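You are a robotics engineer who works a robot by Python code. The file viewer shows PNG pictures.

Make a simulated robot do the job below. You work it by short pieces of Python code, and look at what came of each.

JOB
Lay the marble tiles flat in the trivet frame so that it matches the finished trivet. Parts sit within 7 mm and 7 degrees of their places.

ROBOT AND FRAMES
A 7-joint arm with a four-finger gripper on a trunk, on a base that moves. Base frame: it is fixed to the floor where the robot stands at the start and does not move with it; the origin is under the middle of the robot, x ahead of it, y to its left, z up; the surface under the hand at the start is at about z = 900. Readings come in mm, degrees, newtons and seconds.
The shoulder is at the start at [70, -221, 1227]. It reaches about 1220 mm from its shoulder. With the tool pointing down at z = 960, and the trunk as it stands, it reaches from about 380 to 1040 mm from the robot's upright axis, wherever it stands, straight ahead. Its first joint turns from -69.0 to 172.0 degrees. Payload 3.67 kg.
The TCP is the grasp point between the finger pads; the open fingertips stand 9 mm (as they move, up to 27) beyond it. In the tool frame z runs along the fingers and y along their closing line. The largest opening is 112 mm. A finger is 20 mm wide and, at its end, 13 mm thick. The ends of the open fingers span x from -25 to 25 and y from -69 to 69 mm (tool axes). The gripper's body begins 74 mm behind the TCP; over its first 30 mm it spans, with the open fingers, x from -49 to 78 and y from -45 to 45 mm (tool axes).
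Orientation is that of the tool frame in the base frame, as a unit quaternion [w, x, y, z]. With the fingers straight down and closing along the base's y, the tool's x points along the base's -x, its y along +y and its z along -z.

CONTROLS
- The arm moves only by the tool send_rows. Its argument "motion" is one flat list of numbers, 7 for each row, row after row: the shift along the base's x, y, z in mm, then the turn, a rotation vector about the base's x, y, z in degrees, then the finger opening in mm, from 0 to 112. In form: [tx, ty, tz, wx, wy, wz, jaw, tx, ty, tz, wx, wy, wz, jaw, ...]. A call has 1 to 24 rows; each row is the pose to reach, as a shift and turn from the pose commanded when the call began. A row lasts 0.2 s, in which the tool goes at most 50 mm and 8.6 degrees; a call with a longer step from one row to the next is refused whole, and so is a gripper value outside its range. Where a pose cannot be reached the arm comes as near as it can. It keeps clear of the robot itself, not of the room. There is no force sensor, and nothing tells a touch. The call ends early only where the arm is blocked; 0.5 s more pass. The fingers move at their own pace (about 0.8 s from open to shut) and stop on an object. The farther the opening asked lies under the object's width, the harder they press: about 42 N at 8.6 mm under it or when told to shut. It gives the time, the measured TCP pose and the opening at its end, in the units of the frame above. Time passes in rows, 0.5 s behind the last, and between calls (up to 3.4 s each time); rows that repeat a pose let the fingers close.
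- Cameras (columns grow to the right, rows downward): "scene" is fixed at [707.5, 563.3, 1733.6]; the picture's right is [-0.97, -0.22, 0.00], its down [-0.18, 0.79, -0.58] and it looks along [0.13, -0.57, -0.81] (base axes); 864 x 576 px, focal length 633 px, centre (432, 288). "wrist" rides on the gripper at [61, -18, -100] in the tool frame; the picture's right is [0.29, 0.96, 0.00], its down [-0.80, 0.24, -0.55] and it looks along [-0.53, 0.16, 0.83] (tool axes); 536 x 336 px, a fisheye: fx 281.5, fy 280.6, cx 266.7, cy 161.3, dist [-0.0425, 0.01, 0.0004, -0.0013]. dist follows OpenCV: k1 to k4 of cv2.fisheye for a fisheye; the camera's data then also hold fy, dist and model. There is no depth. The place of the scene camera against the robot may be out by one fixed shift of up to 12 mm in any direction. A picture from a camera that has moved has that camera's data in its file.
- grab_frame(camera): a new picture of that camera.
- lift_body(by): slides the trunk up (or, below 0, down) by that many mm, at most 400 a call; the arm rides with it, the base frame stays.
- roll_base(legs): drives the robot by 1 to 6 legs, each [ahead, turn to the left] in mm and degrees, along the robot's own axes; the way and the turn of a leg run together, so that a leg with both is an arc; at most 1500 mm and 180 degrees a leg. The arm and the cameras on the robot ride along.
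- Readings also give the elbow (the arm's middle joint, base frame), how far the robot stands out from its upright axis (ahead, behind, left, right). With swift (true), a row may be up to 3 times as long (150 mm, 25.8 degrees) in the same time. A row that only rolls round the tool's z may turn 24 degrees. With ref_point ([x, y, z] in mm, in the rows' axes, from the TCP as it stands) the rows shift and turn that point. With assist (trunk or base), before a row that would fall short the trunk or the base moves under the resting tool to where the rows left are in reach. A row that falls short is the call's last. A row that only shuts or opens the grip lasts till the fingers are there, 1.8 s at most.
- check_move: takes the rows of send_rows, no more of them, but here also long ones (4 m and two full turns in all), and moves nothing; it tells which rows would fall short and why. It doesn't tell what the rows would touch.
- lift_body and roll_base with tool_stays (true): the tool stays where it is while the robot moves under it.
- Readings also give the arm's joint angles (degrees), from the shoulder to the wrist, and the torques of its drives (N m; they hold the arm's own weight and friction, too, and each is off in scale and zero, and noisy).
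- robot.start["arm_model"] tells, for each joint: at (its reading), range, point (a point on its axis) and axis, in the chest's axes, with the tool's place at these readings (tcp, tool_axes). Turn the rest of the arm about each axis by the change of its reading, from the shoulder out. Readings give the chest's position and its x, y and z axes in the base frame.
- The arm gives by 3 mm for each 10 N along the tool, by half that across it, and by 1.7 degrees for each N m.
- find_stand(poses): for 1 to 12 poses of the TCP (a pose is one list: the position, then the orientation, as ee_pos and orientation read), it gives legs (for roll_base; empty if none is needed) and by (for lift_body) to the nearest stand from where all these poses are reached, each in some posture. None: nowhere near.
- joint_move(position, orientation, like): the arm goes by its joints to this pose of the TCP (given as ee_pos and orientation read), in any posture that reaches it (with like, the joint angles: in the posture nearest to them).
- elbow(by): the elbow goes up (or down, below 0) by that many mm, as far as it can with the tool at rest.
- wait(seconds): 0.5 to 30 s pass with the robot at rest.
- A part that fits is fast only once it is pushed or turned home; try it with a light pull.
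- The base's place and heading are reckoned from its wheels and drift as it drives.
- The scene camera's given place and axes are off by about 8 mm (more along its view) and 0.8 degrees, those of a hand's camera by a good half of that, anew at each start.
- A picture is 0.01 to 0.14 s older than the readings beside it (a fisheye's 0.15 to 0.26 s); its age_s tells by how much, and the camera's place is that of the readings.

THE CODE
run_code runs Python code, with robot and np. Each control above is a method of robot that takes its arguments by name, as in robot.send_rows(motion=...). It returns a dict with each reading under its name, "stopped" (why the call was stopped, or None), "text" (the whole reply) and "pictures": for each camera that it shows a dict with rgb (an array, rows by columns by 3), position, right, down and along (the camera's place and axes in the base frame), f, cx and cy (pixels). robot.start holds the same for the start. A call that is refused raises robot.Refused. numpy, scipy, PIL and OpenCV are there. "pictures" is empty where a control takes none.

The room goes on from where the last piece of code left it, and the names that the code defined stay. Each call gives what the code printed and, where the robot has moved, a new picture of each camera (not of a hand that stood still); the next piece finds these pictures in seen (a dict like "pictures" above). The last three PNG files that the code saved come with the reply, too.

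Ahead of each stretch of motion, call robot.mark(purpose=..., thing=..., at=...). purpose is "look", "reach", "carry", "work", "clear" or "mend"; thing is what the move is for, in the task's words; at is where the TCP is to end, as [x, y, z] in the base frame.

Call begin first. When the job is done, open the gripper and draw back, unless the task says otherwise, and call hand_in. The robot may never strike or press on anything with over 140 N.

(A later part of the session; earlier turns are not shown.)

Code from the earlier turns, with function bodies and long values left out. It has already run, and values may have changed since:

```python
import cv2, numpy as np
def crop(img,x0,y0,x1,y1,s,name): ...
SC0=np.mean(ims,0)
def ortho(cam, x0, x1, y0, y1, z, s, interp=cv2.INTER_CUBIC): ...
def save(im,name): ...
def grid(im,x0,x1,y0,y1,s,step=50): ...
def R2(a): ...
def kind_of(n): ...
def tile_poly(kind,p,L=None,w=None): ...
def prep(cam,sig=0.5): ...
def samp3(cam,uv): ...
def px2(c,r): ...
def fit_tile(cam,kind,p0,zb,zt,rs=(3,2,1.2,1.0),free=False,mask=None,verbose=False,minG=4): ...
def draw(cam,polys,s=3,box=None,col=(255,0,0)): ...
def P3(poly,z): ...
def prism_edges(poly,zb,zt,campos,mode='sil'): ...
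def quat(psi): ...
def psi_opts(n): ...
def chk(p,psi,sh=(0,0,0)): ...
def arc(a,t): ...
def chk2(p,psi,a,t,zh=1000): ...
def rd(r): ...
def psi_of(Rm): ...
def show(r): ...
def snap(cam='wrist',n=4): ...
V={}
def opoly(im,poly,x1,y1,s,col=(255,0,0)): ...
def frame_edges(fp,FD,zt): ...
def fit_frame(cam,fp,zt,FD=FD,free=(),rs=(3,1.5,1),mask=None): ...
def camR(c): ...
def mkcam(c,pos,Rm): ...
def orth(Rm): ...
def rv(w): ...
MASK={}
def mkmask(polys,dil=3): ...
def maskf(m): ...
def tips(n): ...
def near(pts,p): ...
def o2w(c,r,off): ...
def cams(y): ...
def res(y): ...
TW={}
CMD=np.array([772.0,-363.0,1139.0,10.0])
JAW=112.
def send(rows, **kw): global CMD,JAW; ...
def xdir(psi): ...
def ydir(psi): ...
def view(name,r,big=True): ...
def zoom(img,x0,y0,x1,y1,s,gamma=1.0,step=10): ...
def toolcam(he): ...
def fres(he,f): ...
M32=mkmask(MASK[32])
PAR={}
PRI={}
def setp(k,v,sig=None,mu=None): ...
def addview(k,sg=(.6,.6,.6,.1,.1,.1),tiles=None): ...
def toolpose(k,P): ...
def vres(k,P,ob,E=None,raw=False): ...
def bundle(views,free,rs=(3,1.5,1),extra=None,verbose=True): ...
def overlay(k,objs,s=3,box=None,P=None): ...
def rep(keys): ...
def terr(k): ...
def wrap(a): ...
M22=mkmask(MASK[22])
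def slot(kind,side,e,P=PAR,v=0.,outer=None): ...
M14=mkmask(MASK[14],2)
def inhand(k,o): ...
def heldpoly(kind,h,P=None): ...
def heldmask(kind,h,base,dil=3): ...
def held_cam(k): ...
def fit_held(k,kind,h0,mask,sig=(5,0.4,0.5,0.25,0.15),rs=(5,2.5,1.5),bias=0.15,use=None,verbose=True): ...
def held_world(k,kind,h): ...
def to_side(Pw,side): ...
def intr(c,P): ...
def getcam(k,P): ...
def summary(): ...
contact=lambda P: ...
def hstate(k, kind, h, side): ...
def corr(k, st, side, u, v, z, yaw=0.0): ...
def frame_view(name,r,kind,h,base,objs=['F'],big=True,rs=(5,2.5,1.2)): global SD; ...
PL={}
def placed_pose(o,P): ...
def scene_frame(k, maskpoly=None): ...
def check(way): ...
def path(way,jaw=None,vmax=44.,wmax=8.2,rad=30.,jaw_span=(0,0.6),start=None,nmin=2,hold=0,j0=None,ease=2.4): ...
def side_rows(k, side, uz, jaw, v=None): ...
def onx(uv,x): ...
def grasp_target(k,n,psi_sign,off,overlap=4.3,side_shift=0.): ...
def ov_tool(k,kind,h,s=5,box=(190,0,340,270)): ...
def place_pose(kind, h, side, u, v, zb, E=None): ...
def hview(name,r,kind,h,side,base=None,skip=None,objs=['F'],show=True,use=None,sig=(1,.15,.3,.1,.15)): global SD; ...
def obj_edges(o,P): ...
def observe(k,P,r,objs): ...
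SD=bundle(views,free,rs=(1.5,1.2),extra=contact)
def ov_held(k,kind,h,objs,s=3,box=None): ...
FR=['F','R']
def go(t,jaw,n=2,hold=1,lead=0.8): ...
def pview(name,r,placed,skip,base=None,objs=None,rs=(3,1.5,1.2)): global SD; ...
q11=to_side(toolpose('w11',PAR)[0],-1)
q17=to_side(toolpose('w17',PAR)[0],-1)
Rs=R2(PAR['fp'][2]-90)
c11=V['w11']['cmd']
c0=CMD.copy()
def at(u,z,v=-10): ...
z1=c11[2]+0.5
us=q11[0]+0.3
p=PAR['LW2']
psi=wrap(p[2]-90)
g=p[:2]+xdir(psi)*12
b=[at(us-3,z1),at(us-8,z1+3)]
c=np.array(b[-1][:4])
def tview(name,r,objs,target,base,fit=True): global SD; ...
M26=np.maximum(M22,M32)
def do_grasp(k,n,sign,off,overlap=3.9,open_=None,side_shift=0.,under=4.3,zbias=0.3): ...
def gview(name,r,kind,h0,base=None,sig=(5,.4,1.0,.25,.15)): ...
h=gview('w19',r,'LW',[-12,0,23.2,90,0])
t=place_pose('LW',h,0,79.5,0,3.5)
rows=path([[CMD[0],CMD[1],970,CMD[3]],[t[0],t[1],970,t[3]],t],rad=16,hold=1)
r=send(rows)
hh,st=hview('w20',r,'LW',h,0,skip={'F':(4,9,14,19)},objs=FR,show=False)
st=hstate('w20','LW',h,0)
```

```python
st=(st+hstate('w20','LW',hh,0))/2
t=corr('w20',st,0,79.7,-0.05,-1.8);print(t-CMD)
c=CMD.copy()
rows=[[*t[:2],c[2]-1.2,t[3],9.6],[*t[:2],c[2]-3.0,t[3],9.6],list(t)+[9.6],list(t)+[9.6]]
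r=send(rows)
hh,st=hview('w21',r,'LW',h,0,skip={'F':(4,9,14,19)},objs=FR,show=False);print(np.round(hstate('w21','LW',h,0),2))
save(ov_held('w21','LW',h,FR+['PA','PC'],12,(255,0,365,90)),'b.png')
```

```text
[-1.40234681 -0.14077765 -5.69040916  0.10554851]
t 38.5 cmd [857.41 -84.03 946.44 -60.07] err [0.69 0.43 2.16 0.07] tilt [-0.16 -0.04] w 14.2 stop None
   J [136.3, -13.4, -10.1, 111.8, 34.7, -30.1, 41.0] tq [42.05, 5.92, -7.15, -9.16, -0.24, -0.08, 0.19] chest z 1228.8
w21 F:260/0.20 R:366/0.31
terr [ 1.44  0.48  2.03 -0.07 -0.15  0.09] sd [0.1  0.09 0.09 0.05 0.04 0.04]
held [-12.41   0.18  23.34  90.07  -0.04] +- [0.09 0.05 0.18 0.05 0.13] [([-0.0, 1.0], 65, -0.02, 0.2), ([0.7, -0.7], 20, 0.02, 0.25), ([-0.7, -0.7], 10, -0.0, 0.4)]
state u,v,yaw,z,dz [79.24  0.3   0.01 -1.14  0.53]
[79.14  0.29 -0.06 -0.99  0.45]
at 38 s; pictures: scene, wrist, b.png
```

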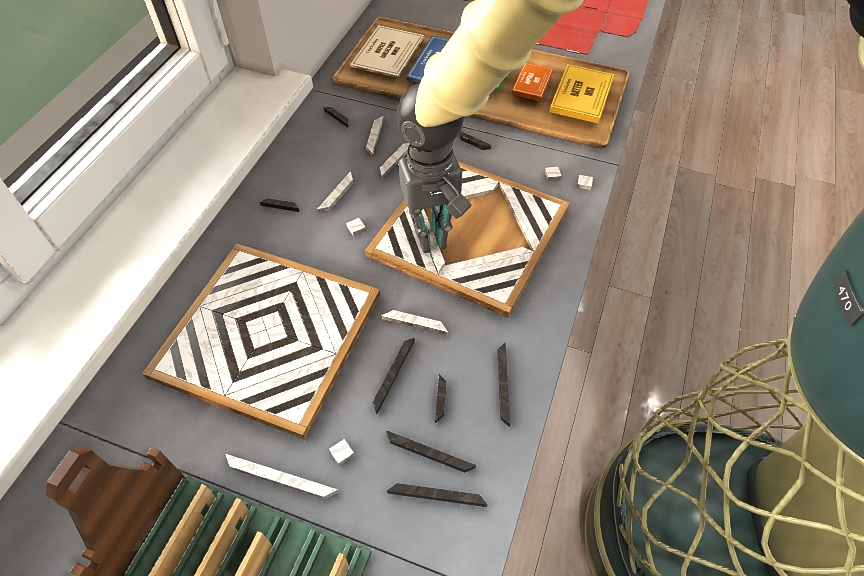

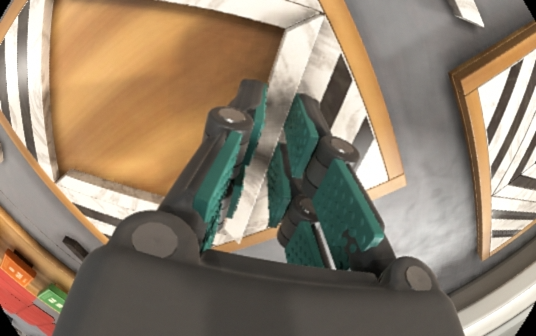

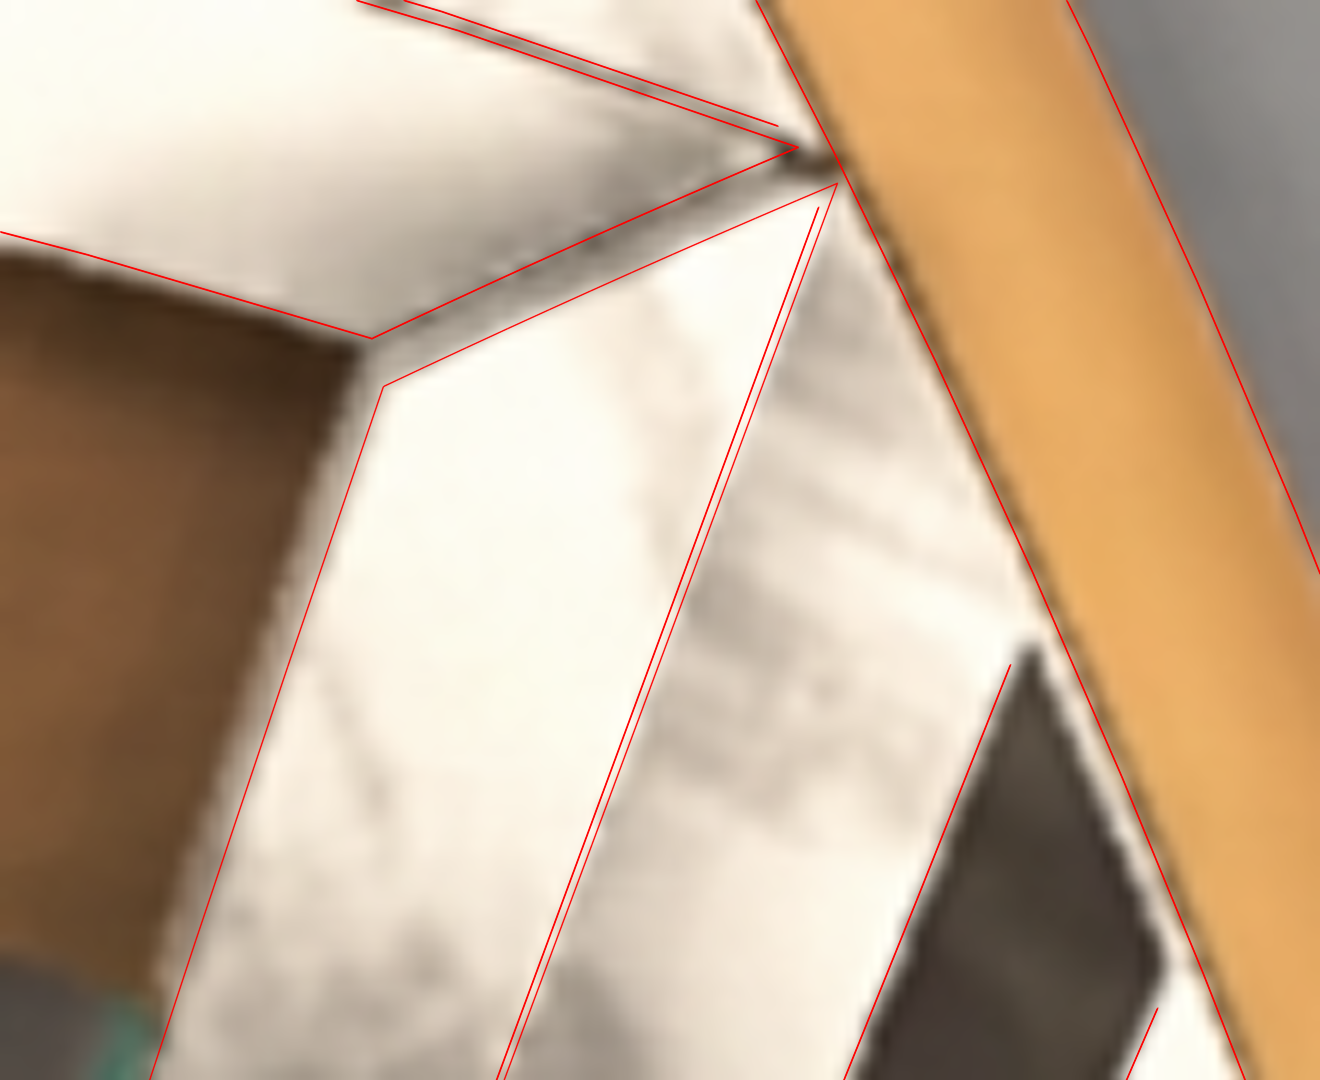

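```python
t=corr('w21',st,0,81.0,0.0,-4.6);print(t-CMD);c=CMD.copy()
rows=[list(c+(t-c)*[.25,.25,.6,.5])+[9.6],list(t)+[9.6],list(t)+[9.6]]
r=send(rows)
hh,st=hview('w22',r,'LW',h,0,skip={'F':(4,9,14,19)},objs=FR,show=False);print(np.round(hstate('w22','LW',h,0),2))
if st[3]<-3 and abs(st[0]-80.3)<0.7:
    robot.mark(purpose='clear',thing='long white marble tile',at=[float(v) for v in CMD[:3]])
    r=send([list(CMD)+[22],list(CMD)+[22]])
    PL['PB']=('LW',0);setp('PB',[80.3,0,0],[2,2,1])
    pview('w23',r,['PB'],{'F':(4,9,14,19),'PB':(0,1,3)})
    save(zoom(V['w23']['rgb'],200,0,350,260,5),'a.png')
```

```text
[ 1.67339229  0.61463244 -3.46182417 -0.01174633]
t 39.1 cmd [859.09 -83.41 942.98 -60.09] err [0.11 0.01 2.12 0.08] tilt [-0.06 -0.1 ] w 14.2 stop None
   J [135.9, -13.4, -10.0, 111.5, 34.8, -30.0, 41.1] tq [39.18, 4.86, -6.0, -10.9, -0.39, 0.27, 0.24] chest z 1228.8
w22 F:245/0.20 R:360/0.28
terr [ 0.25  0.35  2.09 -0.08 -0.18  0.11] sd [0.09 0.08 0.09 0.05 0.05 0.04]
held [-12.31   0.13  23.18  90.1    0.02] +- [0.09 0.05 0.19 0.05 0.13] [([-0.0, 1.0], 63, -0.02, 0.18), ([0.7, -0.7], 20, 0.01, 0.21), ([-0.7, -0.7], 9, -0.18, 0.61)]
state u,v,yaw,z,dz [79.84  0.59 -0.05 -4.39  0.43]
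[79.79  0.49 -0.09 -4.4   0.52]
t 40.1 cmd [859.09 -83.41 942.98 -60.09] err [ 0.21 -0.19  2.52 -0.07] tilt [0.06 0.1 ] w 21.7 stop None
   J [136.0, -13.3, -10.0, 111.6, 34.8, -29.8, 41.0] tq [38.26, 6.45, -5.62, -8.22, -0.16, 0.06, 0.29] chest z 1228.8
w23 F:231/0.18 PB:19/0.20 R:366/0.28
PB [79.98 -0.    0.14] +- [0.54 2.   0.61]
terr [ 0.74  0.24  2.32 -0.03 -0.04  0.21]
at 40 s; pictures: scene, wrist, w.png, a.png
```

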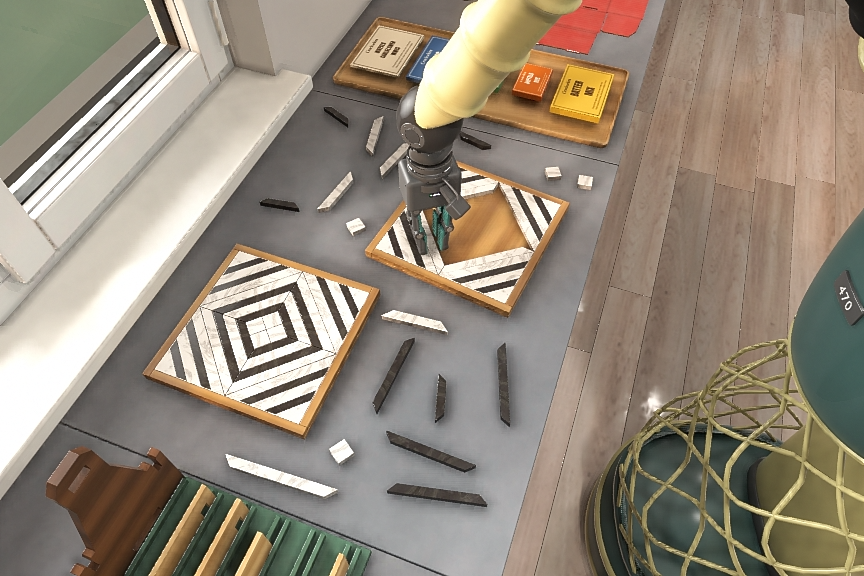

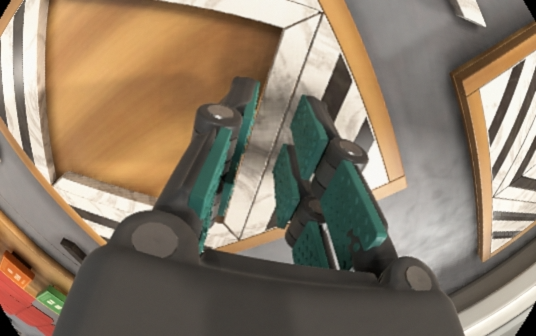

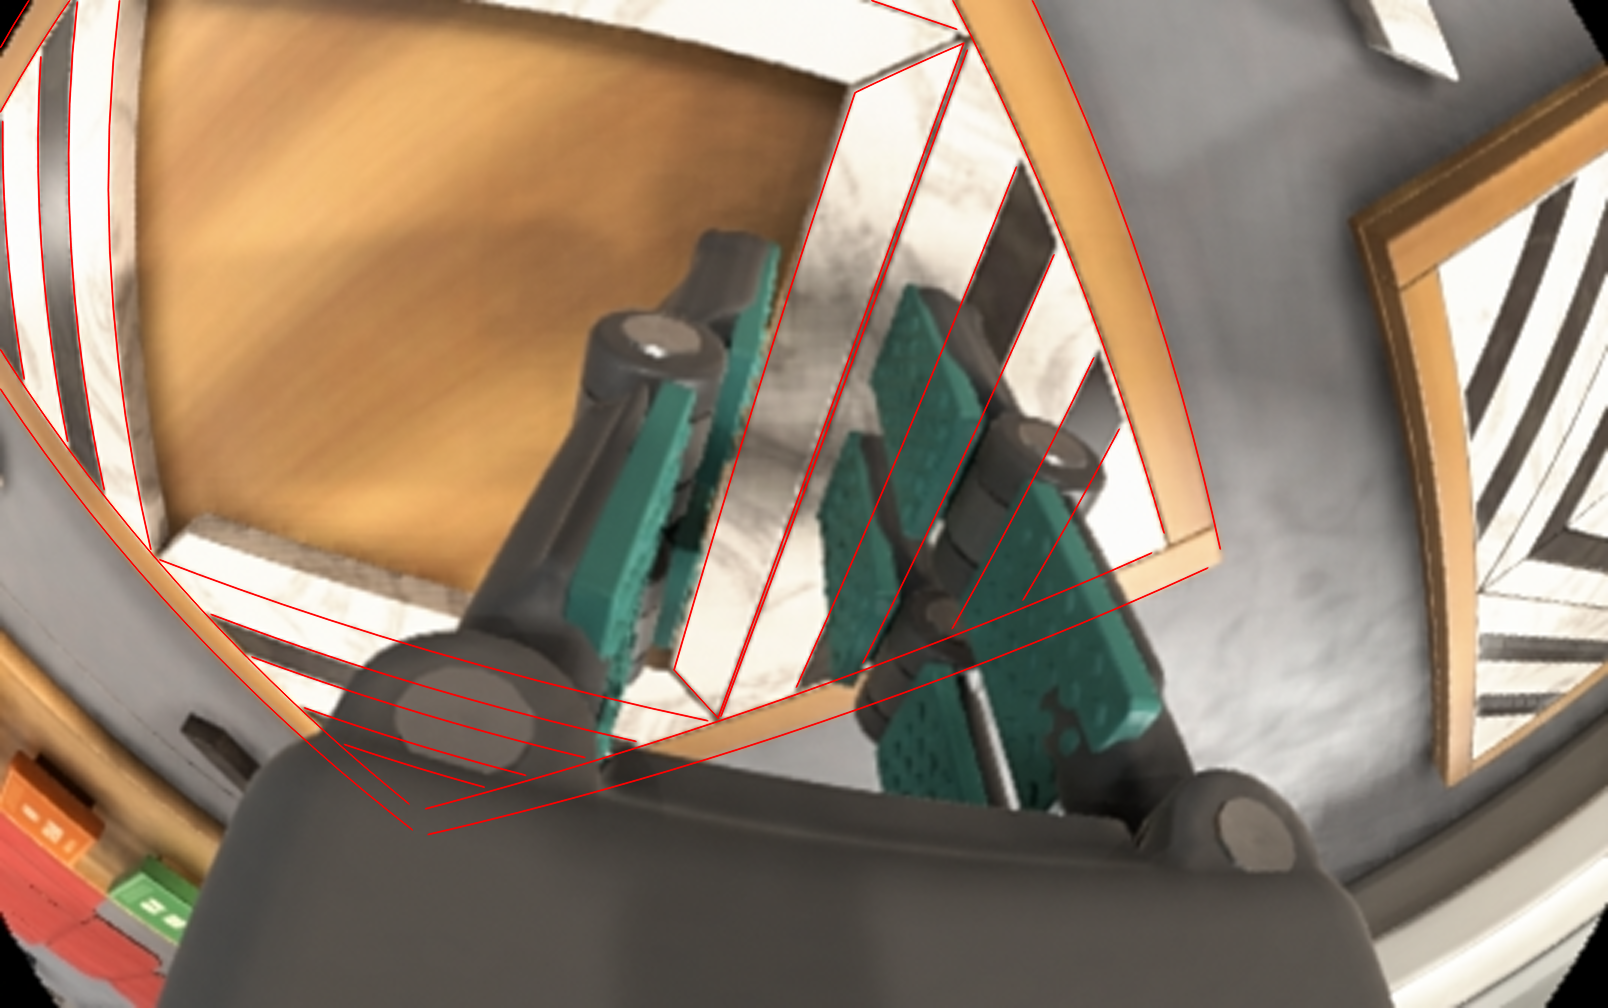

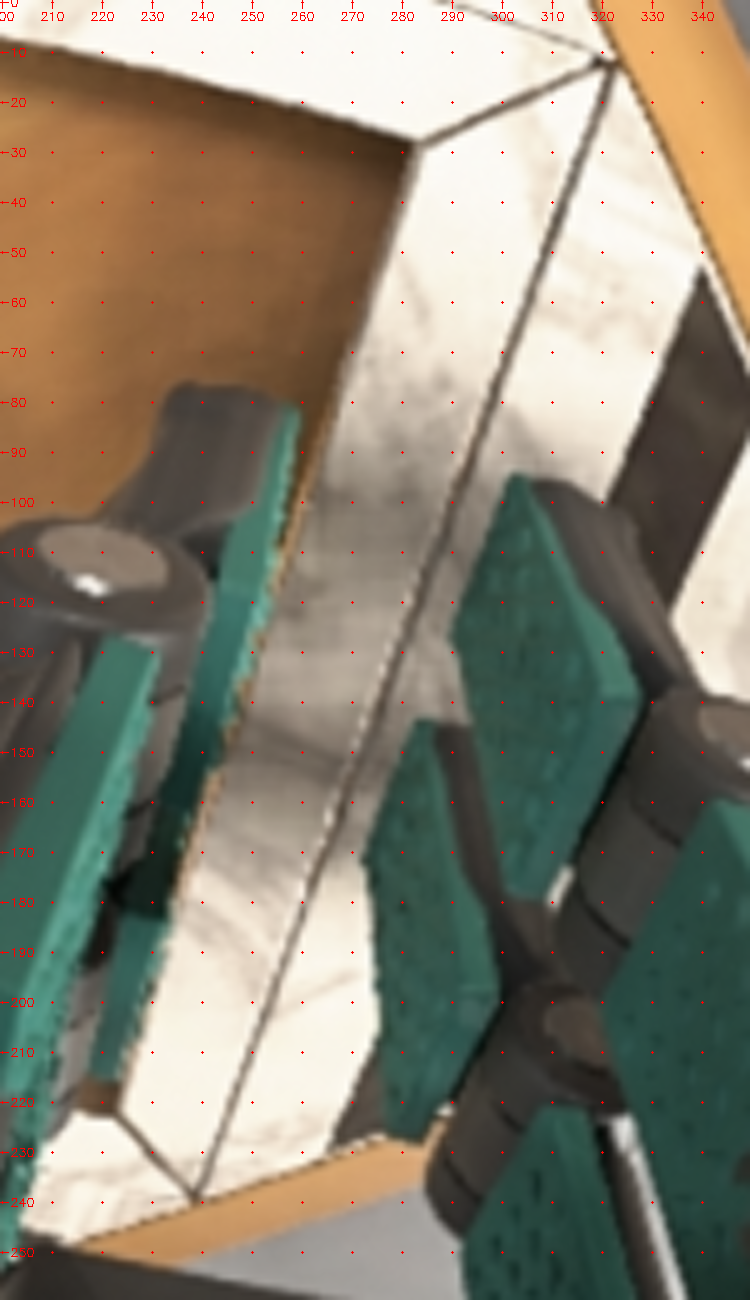

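```python
cs=getcam('s',PAR);zT=PAR['z'][0]
o=ortho(cs,660,1260,120,480,zT,2.4);im=grid(o,660,1260,120,480,2.4)
for n in TW: opoly(im,tile_poly(kind_of(n),PAR[n]),1260,480,2.4)
save(im,'a.png');save(zoom(SC0,30,420,400,576,4,1.0,step=20),'b.png')
p=PAR['LW1'];psi=wrap(p[2]+90);g=p[:2]+xdir(psi)*12
print(check([[CMD[0],CMD[1],975,CMD[3]],[g[0],g[1],975,psi],[g[0],g[1],930,psi],[g[0],g[1],975,psi],[730,-160,975,-60],[730,-160,940,-60]]))
```

```text
every row is in reach
at 40 s; pictures: scene, wrist, a.png, b.png
```

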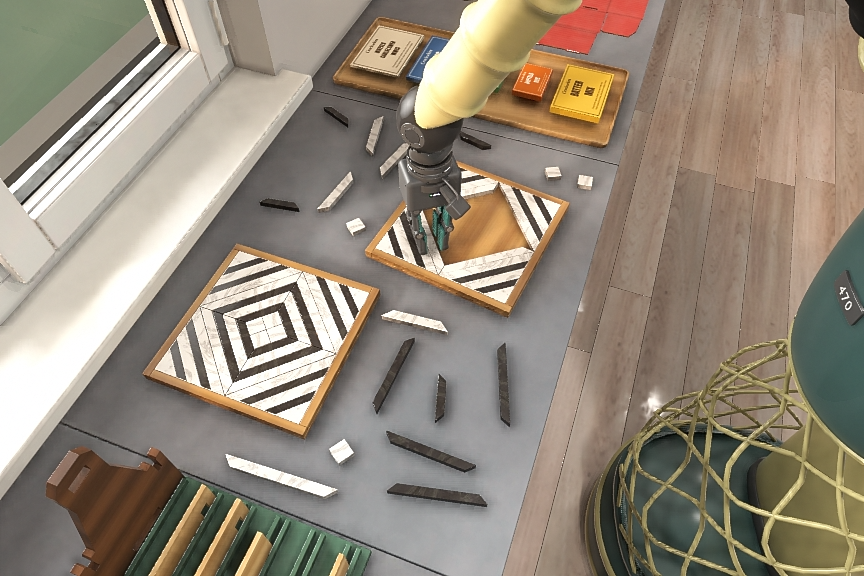

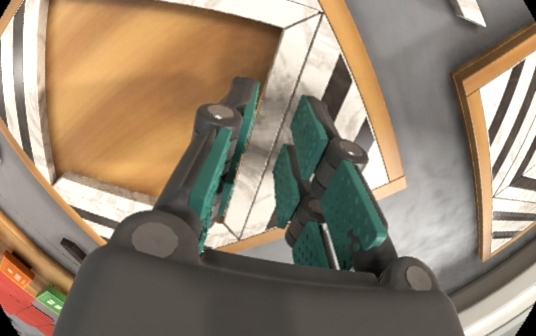

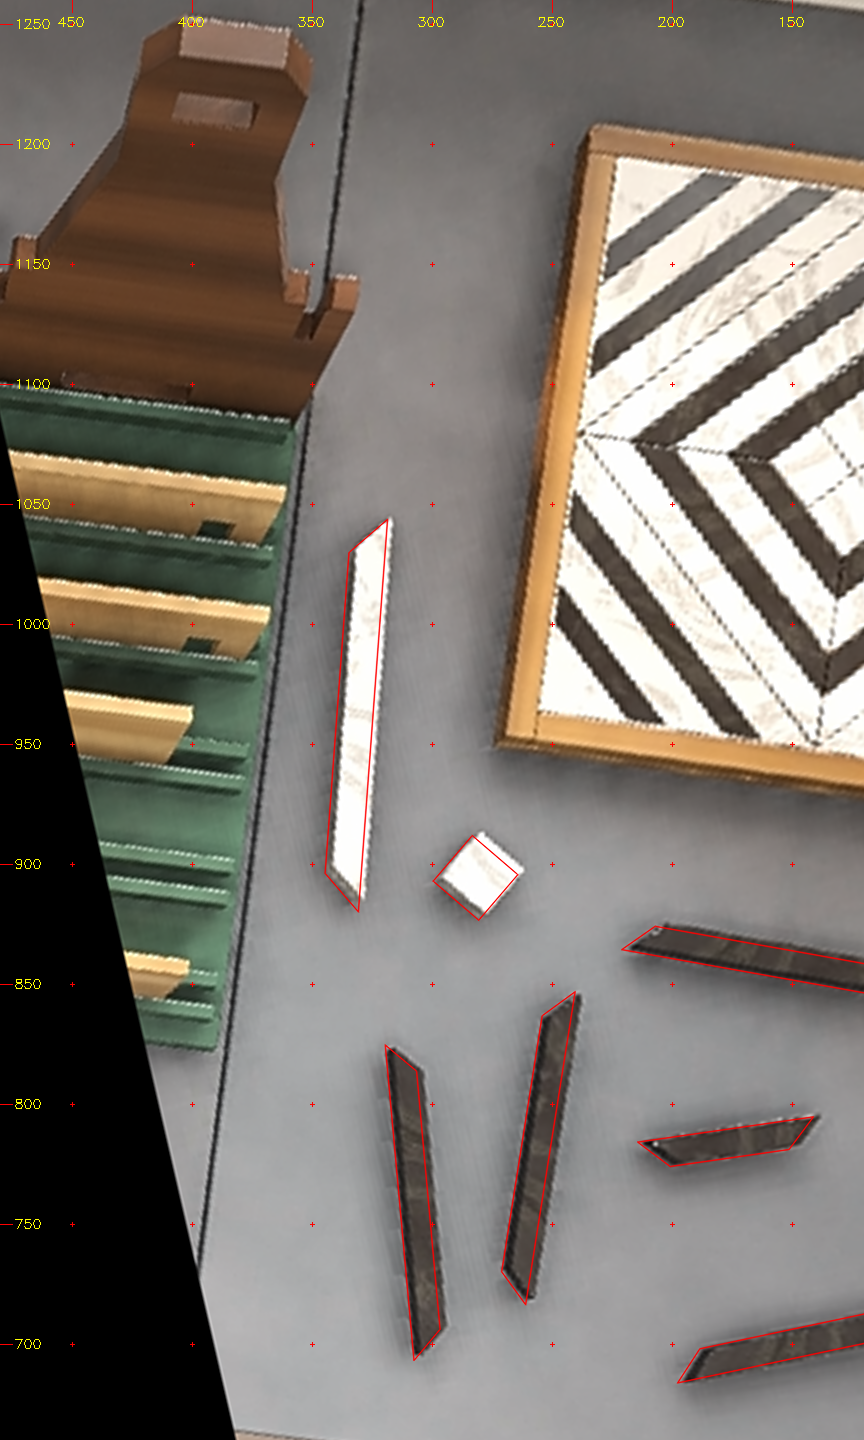

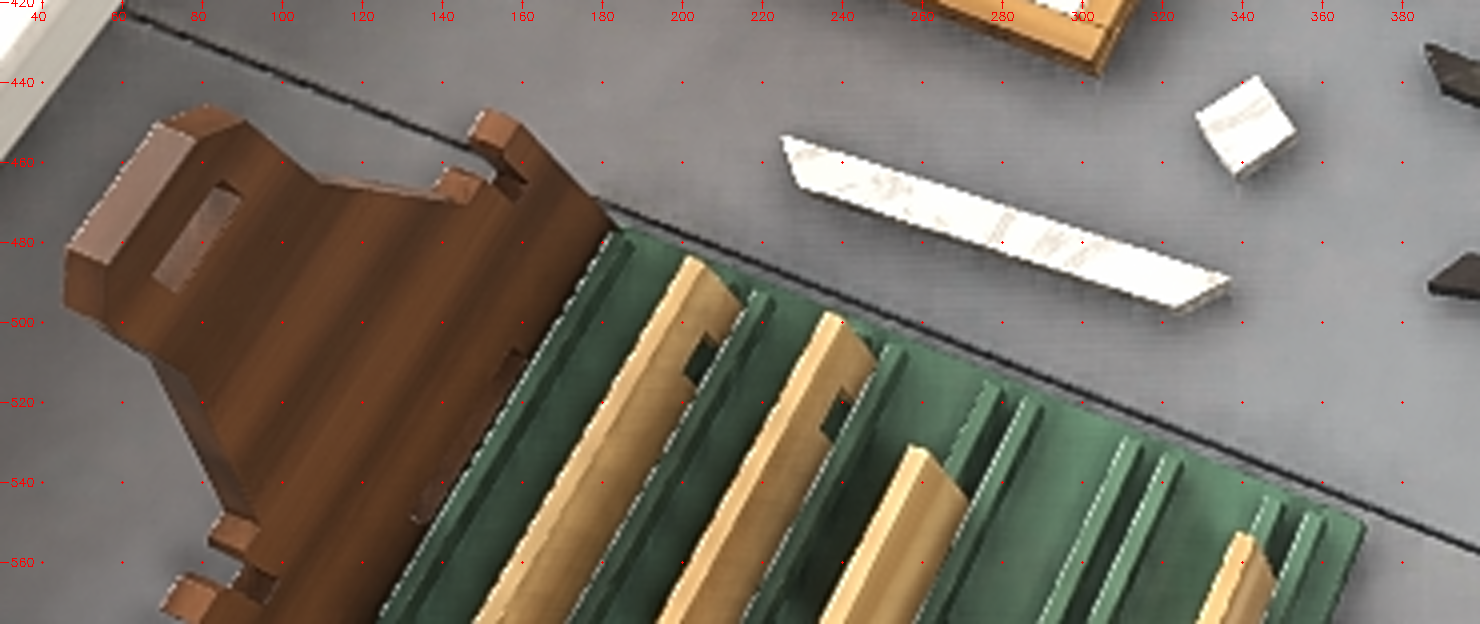

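```python
def reach(n,sign,off,jaw=24,zh=950,zc=972,psi_hint=None,thing=None,E=(0.8,0.2,0,0),pre=None):
    p=PAR[n];psi=p[2]+90*sign;psi=(CMD[3] if psi_hint is None else psi_hint)+wrap(psi-(CMD[3] if psi_hint is None else psi_hint));g=p[:2]+xdir(psi)*off-np.array(E[:2])
    robot.mark(purpose='reach',thing=thing,at=[float(g[0]),float(g[1]),932])
    c=CMD.copy() if pre is None else np.array(pre[-1][:4])
    rows=(pre or [])+path([[c[0],c[1],zc,c[3]],[g[0],g[1],zc,psi],[g[0],g[1],zh,psi]],jaw=jaw,rad=18,hold=1,start=c)
    print(len(rows),'rows, psi',round(psi,1));return send(rows)
M24=np.maximum(M22,mkmask(MASK[22],5))
r=reach('LW1',1,12,jaw=22,thing='long white marble tile')
tview('w24',r,['LW1','Q1'],'LW1',M24)
```

```text
14 rows, psi -4.3
t 43.4 cmd [949.6  332.75 950.    -4.26] err [-0.5   0.75 -0.7   0.02] tilt [ 0.23 -0.01] w 21.7 stop None
   J [118.0, -16.2, 25.5, 66.0, -19.3, -53.3, 52.1] tq [50.45, 12.34, 4.2, -16.01, -0.21, 0.17, 0.17] chest z 1225.2
w24 LW1:121/0.16 Q1:41/0.17
terr [ 0.55  2.84  0.07  0.06  0.18 -0.06] sd [0.2  0.24 0.37 0.12 0.12 0.17] LW1 [962.09 331.85 -94.39] [-0.28 -0.21 -0.13]
at 43 s; pictures: scene, wrist, w.png
```

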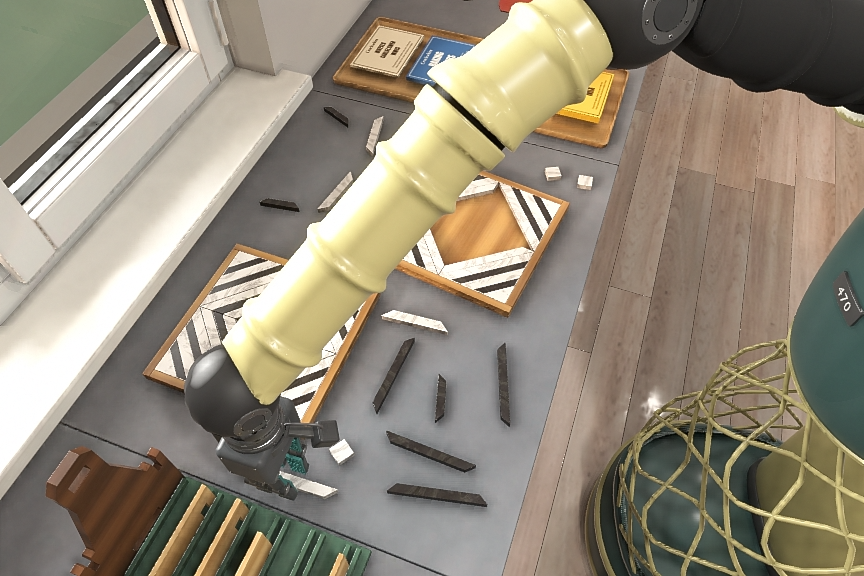

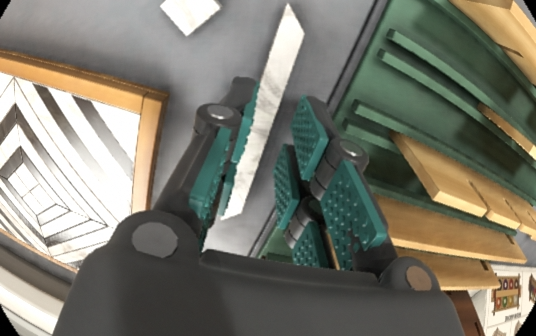

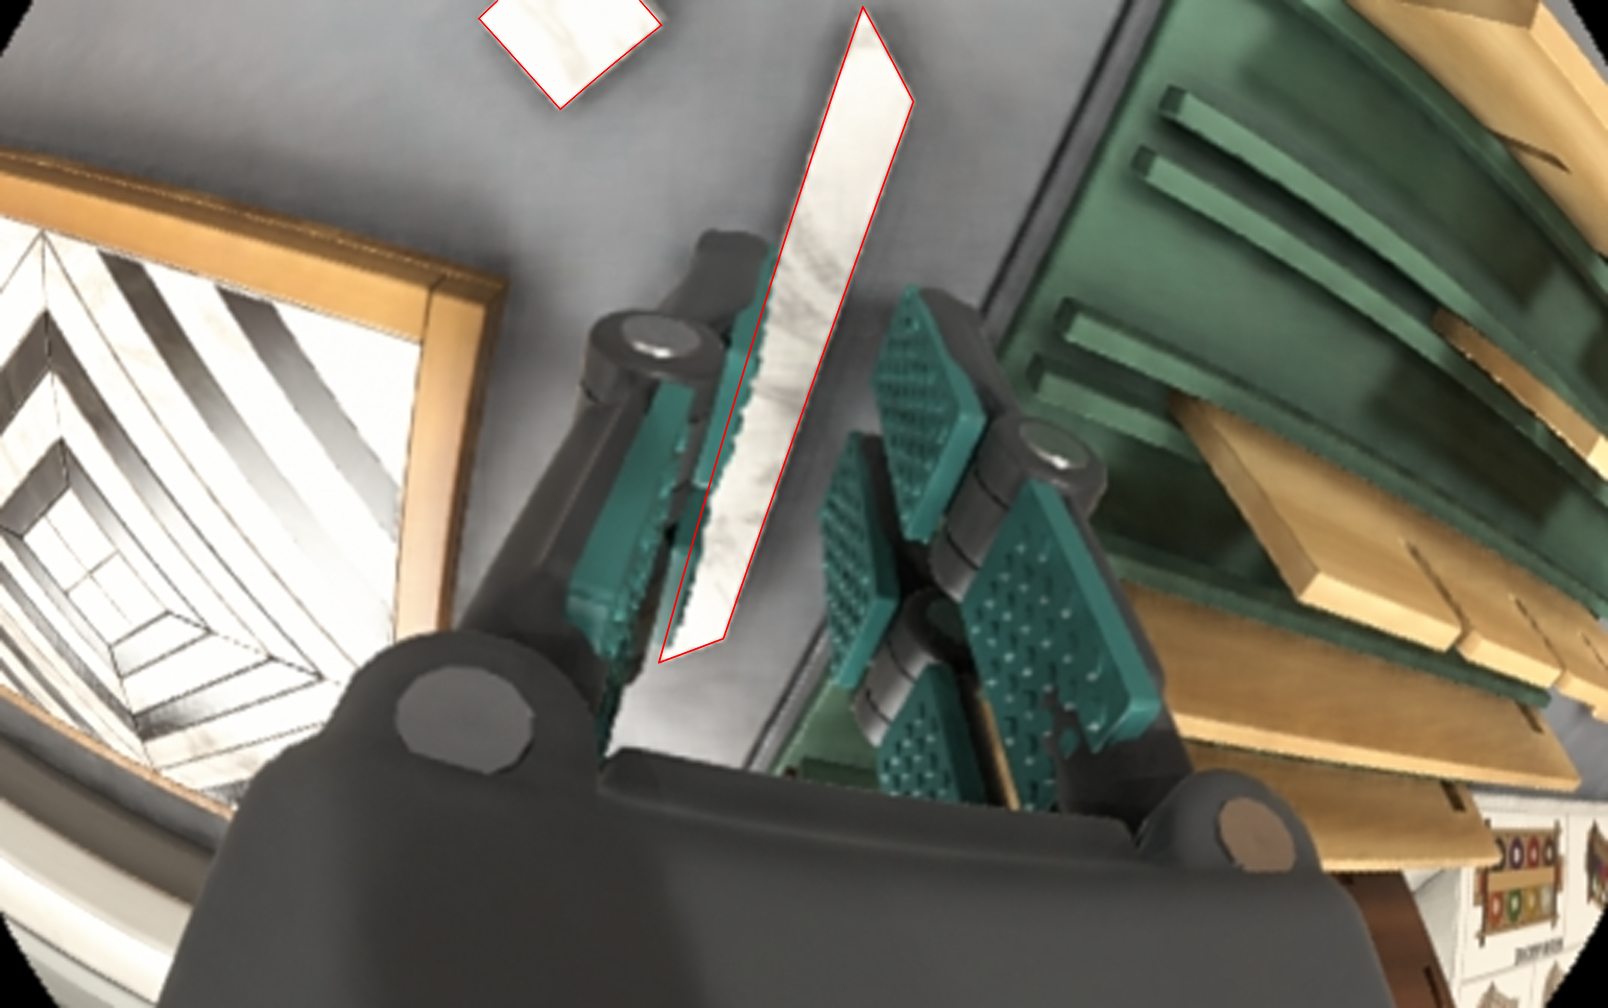

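```python
r=do_grasp('w24','LW1',1,16,overlap=3.8)
h=gview('w25',r,'LW',[-16,0,23.2,-90,0])
```

```text
move [ -4.01  -2.51 -18.64  -0.2 ]
t 45.1 cmd [945.59 330.24 931.36  -4.46] err [ 0.21  0.16  0.24 -0.25] tilt [ 0.23 -0.01] w 14.1 stop None
   J [117.3, -16.4, 24.8, 67.0, -19.3, -51.6, 52.6] tq [48.58, 13.29, 4.77, -15.31, -0.21, -0.03, 0.24] chest z 1225.2
held [-14.98  -0.1   23.72 -89.74  -0.04] +- [0.12 0.09 0.28 0.07 0.14] [([-0.7, 0.7], 11, 0.01, 0.09), ([-0.0, 1.0], 60, -0.0, 0.17), ([0.7, 0.7], 20, 0.0, 0.18)]
overlap 3.28
at 45 s; pictures: scene, wrist, a.png
```

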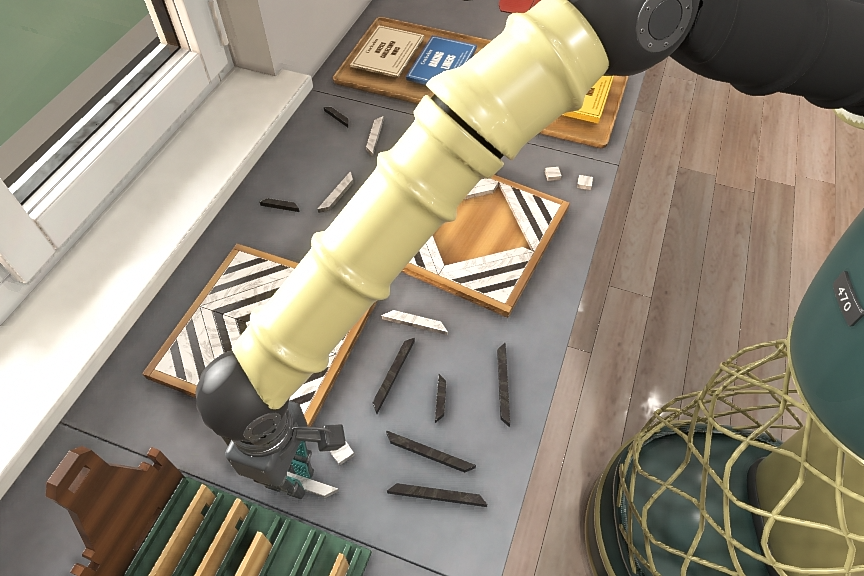

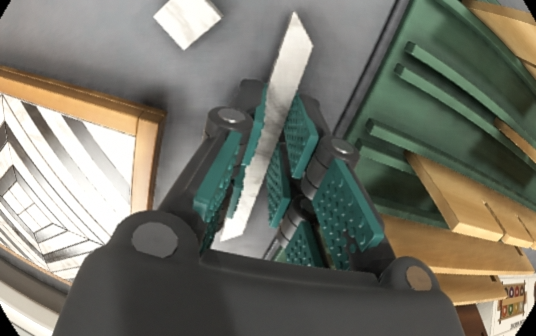

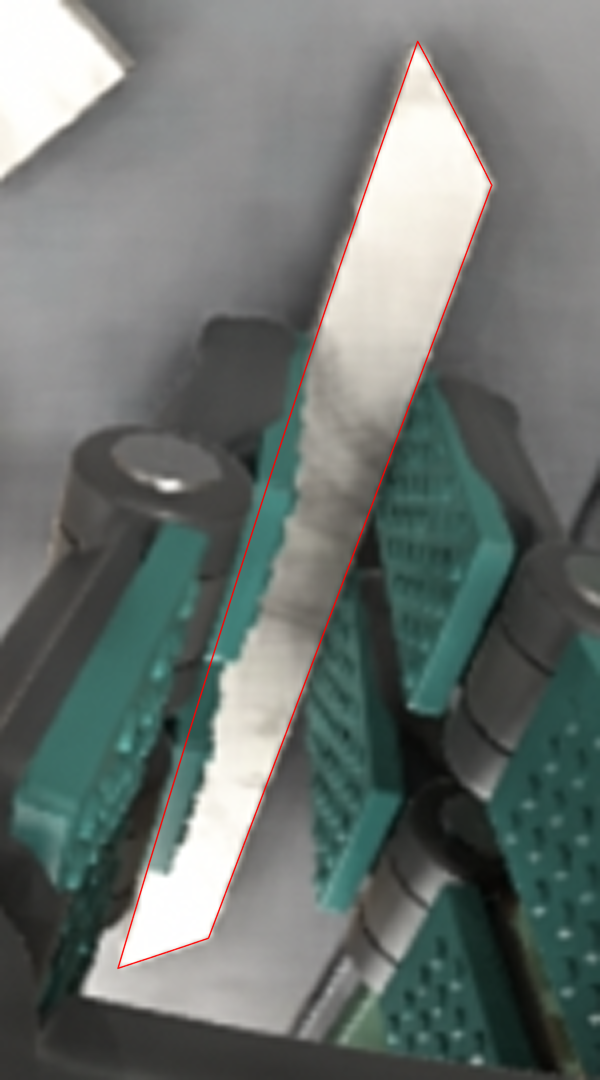

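```python
def carry(kind,h,side,u,v,zb=3.5,thing=None,zc=970,via=None,E=None,psi_hint=None):
    t=place_pose(kind,h,side,u,v,zb,E)
    if psi_hint is not None: t[3]=psi_hint+wrap(t[3]-psi_hint)
    robot.mark(purpose='carry',thing=thing,at=[float(t[0]),float(t[1]),float(t[2]-zb-5)])
    way=[[CMD[0],CMD[1],zc,CMD[3]]]+(via or [])+[[t[0],t[1],zc,t[3]],t]
    ck=check(way);assert 'every' in ck,ck
    rows=path(way,rad=16,hold=1);print(len(rows),'rows to',np.round(t,1));return send(rows)
EF=np.array([0.6,0.3,1.0,0.05])
r=carry('LW',h,2,79.5,0,thing='long white marble tile')
NOH={'F':(4,9,14,19)}
hh,st=hview('w26',r,'LW',h,2,skip=NOH,objs=FR,show=False);print(np.round(hstate('w26','LW',h,2),2))
save(ov_held('w26','LW',h,FR+['PA','PC','PB']),'w.png')
save(ov_held('w26','LW',h,FR+['PA','PC'],12,(245,0,355,90)),'b.png')
```

```text
17 rows to [ 731.3 -153.8  952.5  -60. ]
t 48.8 cmd [ 731.26 -153.8   952.46  -60.01] err [-0.06  0.9   1.04  0.01] tilt [ 0.04 -0.16] w 14.1 stop None
   J [145.0, 5.1, -2.9, 130.5, -10.5, -14.4, 74.8] tq [34.51, -1.24, 1.72, -7.34, -0.19, 0.0, 0.19] chest z 1227.1
w26 F:367/0.15 R:483/0.27
terr [-0.12  1.18  1.35  0.06  0.11 -0.08] sd [0.04 0.06 0.07 0.04 0.04 0.03]
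held [-14.95   0.11  23.67 -89.78  -0.08] +- [0.11 0.07 0.21 0.06 0.12] [([-0.7, 0.7], 5, 0.05, 0.23), ([-0.0, 1.0], 51, -0.06, 0.14), ([0.7, 0.7], 19, 0.06, 0.38)]
state u,v,yaw,z,dz [79.43 -1.08  0.05  3.93  0.12]
[79.65 -1.04  0.01  3.88  0.24]
at 49 s; pictures: scene, wrist, w.png, b.png
```

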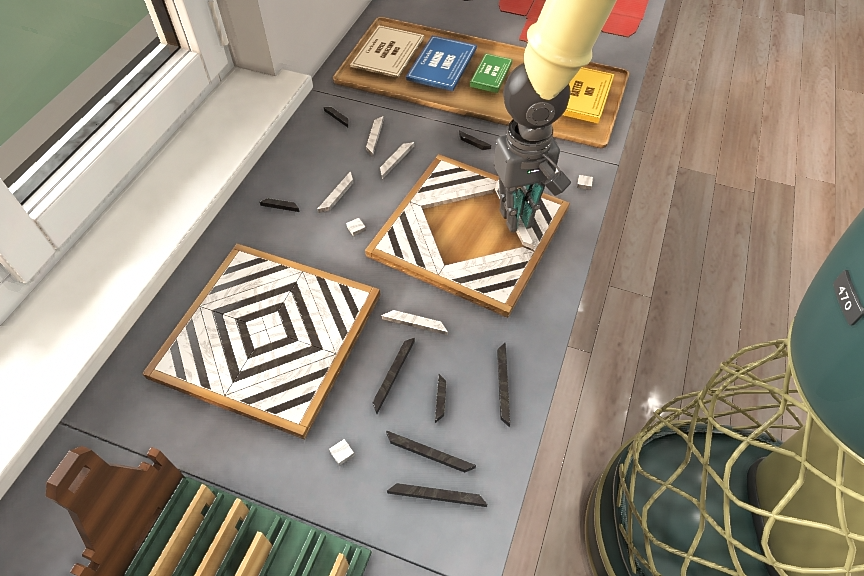

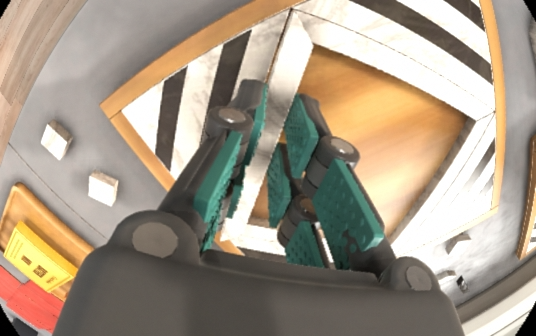

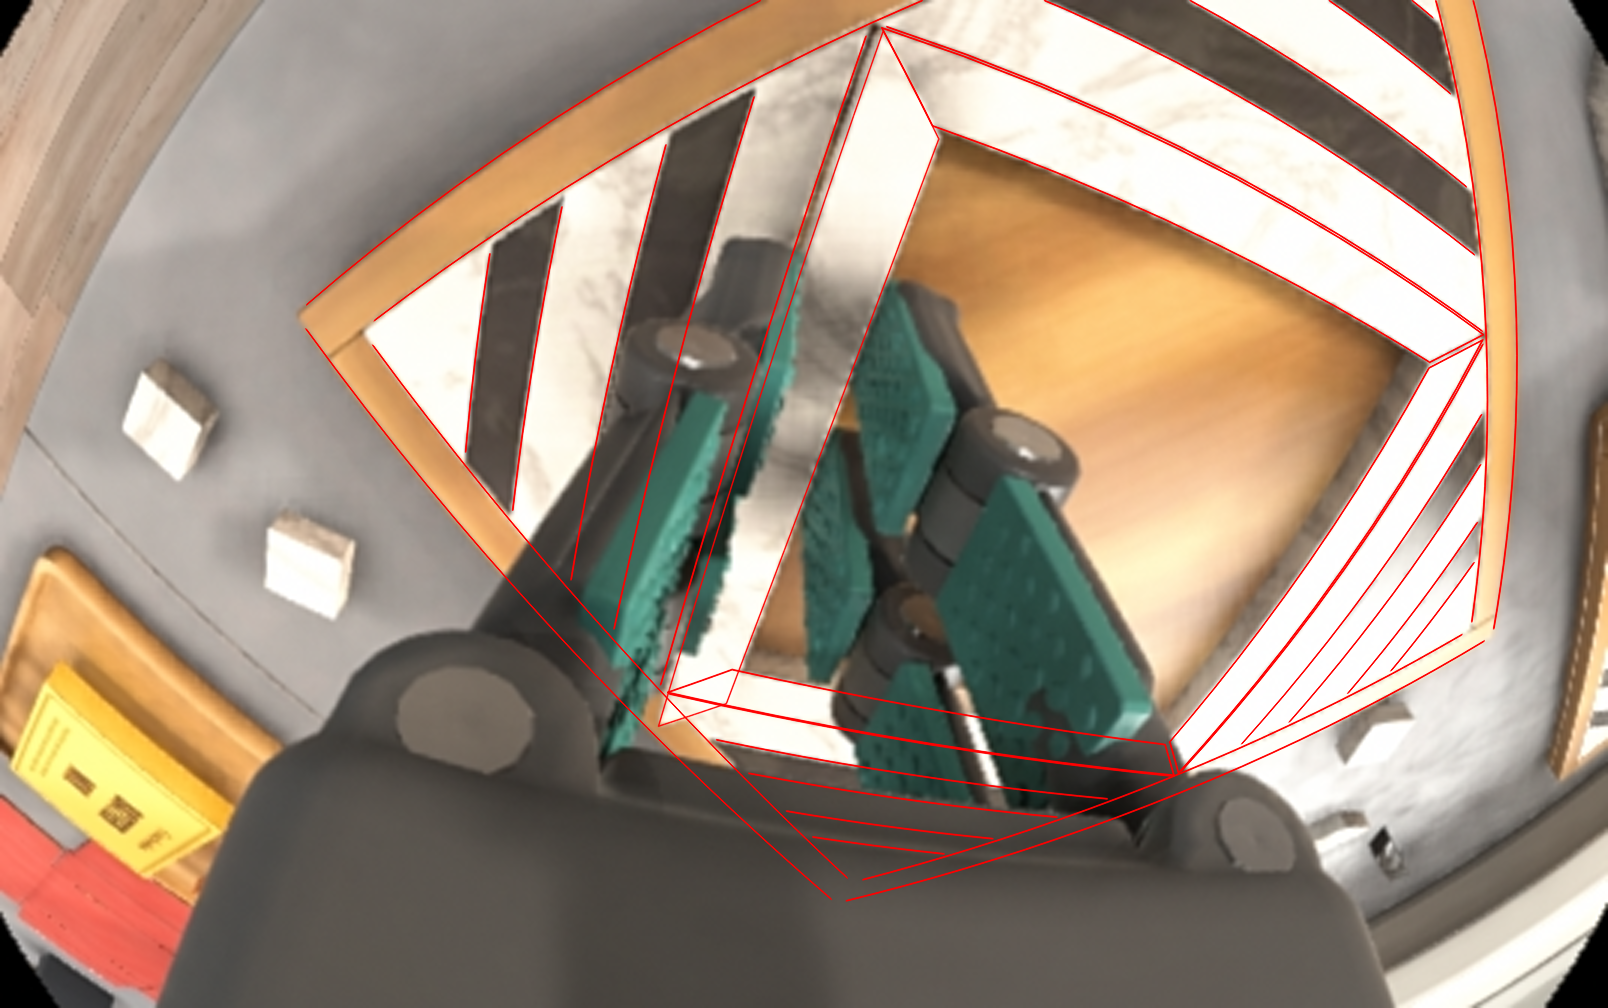

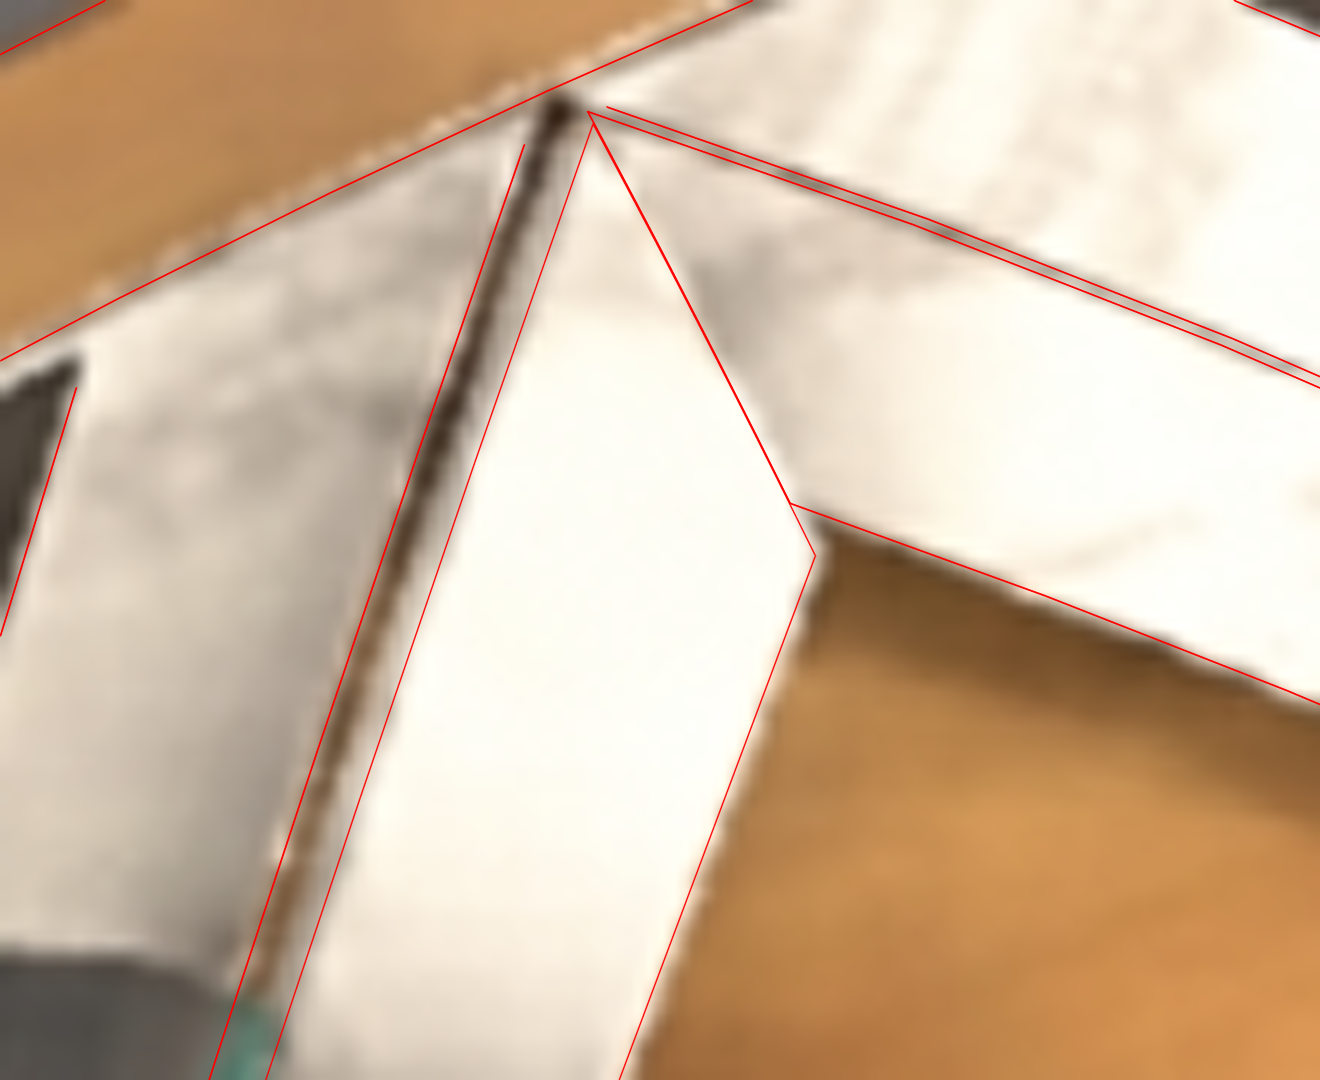

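```python
def dip(k,st,side,u,v,z,yaw=0.):
    t=corr(k,st,side,u,v,z,yaw);c=CMD.copy();print('move',np.round(t-c,2));j=JAW
    return send([[*t[:2],c[2]+(t[2]-c[2])*0.2,t[3],j],[*t[:2],c[2]+(t[2]-c[2])*0.55,t[3],j],list(t)+[j],list(t)+[j]])
def seat(k,st,side,u,v,z,yaw=0.):
    t=corr(k,st,side,u,v,z,yaw);c=CMD.copy();print('move',np.round(t-c,2));j=JAW
    return send([list(c+(t-c)*[.3,.3,.7,.5])+[j],list(t)+[j],list(t)+[j]])
st=(st+hstate('w26','LW',h,2))/2
r=dip('w26',st,2,79.45,-0.1,-2.2)
hh,st=hview('w27',r,'LW',h,2,skip=NOH,objs=FR,show=False);print(np.round(hstate('w27','LW',h,2),2))
save(ov_held('w27','LW',h,FR+['PA','PC'],12,(245,0,355,90)),'b.png')
```

```text
move [ 0.56 -0.79 -6.11 -0.03]
t 49.7 cmd [ 731.82 -154.59  946.36  -60.04] err [0.68 0.69 0.64 0.2 ] tilt [ 0.3  -0.17] w 14.1 stop None
   J [144.2, 5.1, -3.0, 130.3, -10.5, -13.7, 74.7] tq [35.15, -1.34, -0.67, -6.66, -0.37, -0.03, 0.03] chest z 1227.1
w27 F:380/0.16 R:480/0.26
terr [ 0.9   1.62  1.89  0.12  0.16 -0.06] sd [0.04 0.06 0.06 0.04 0.04 0.03]
held [-15.07   0.11  23.63 -89.79  -0.07] +- [0.11 0.07 0.21 0.06 0.12] [([-0.7, 0.7], 6, 0.06, 0.26), ([-0.0, 1.0], 53, -0.05, 0.15), ([0.7, 0.7], 20, 0.03, 0.25)]
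state u,v,yaw,z,dz [78.2   0.13  0.08 -1.58  0.18]
[78.42  0.05  0.04 -1.68  0.24]
at 50 s; pictures: scene, wrist, b.png
```

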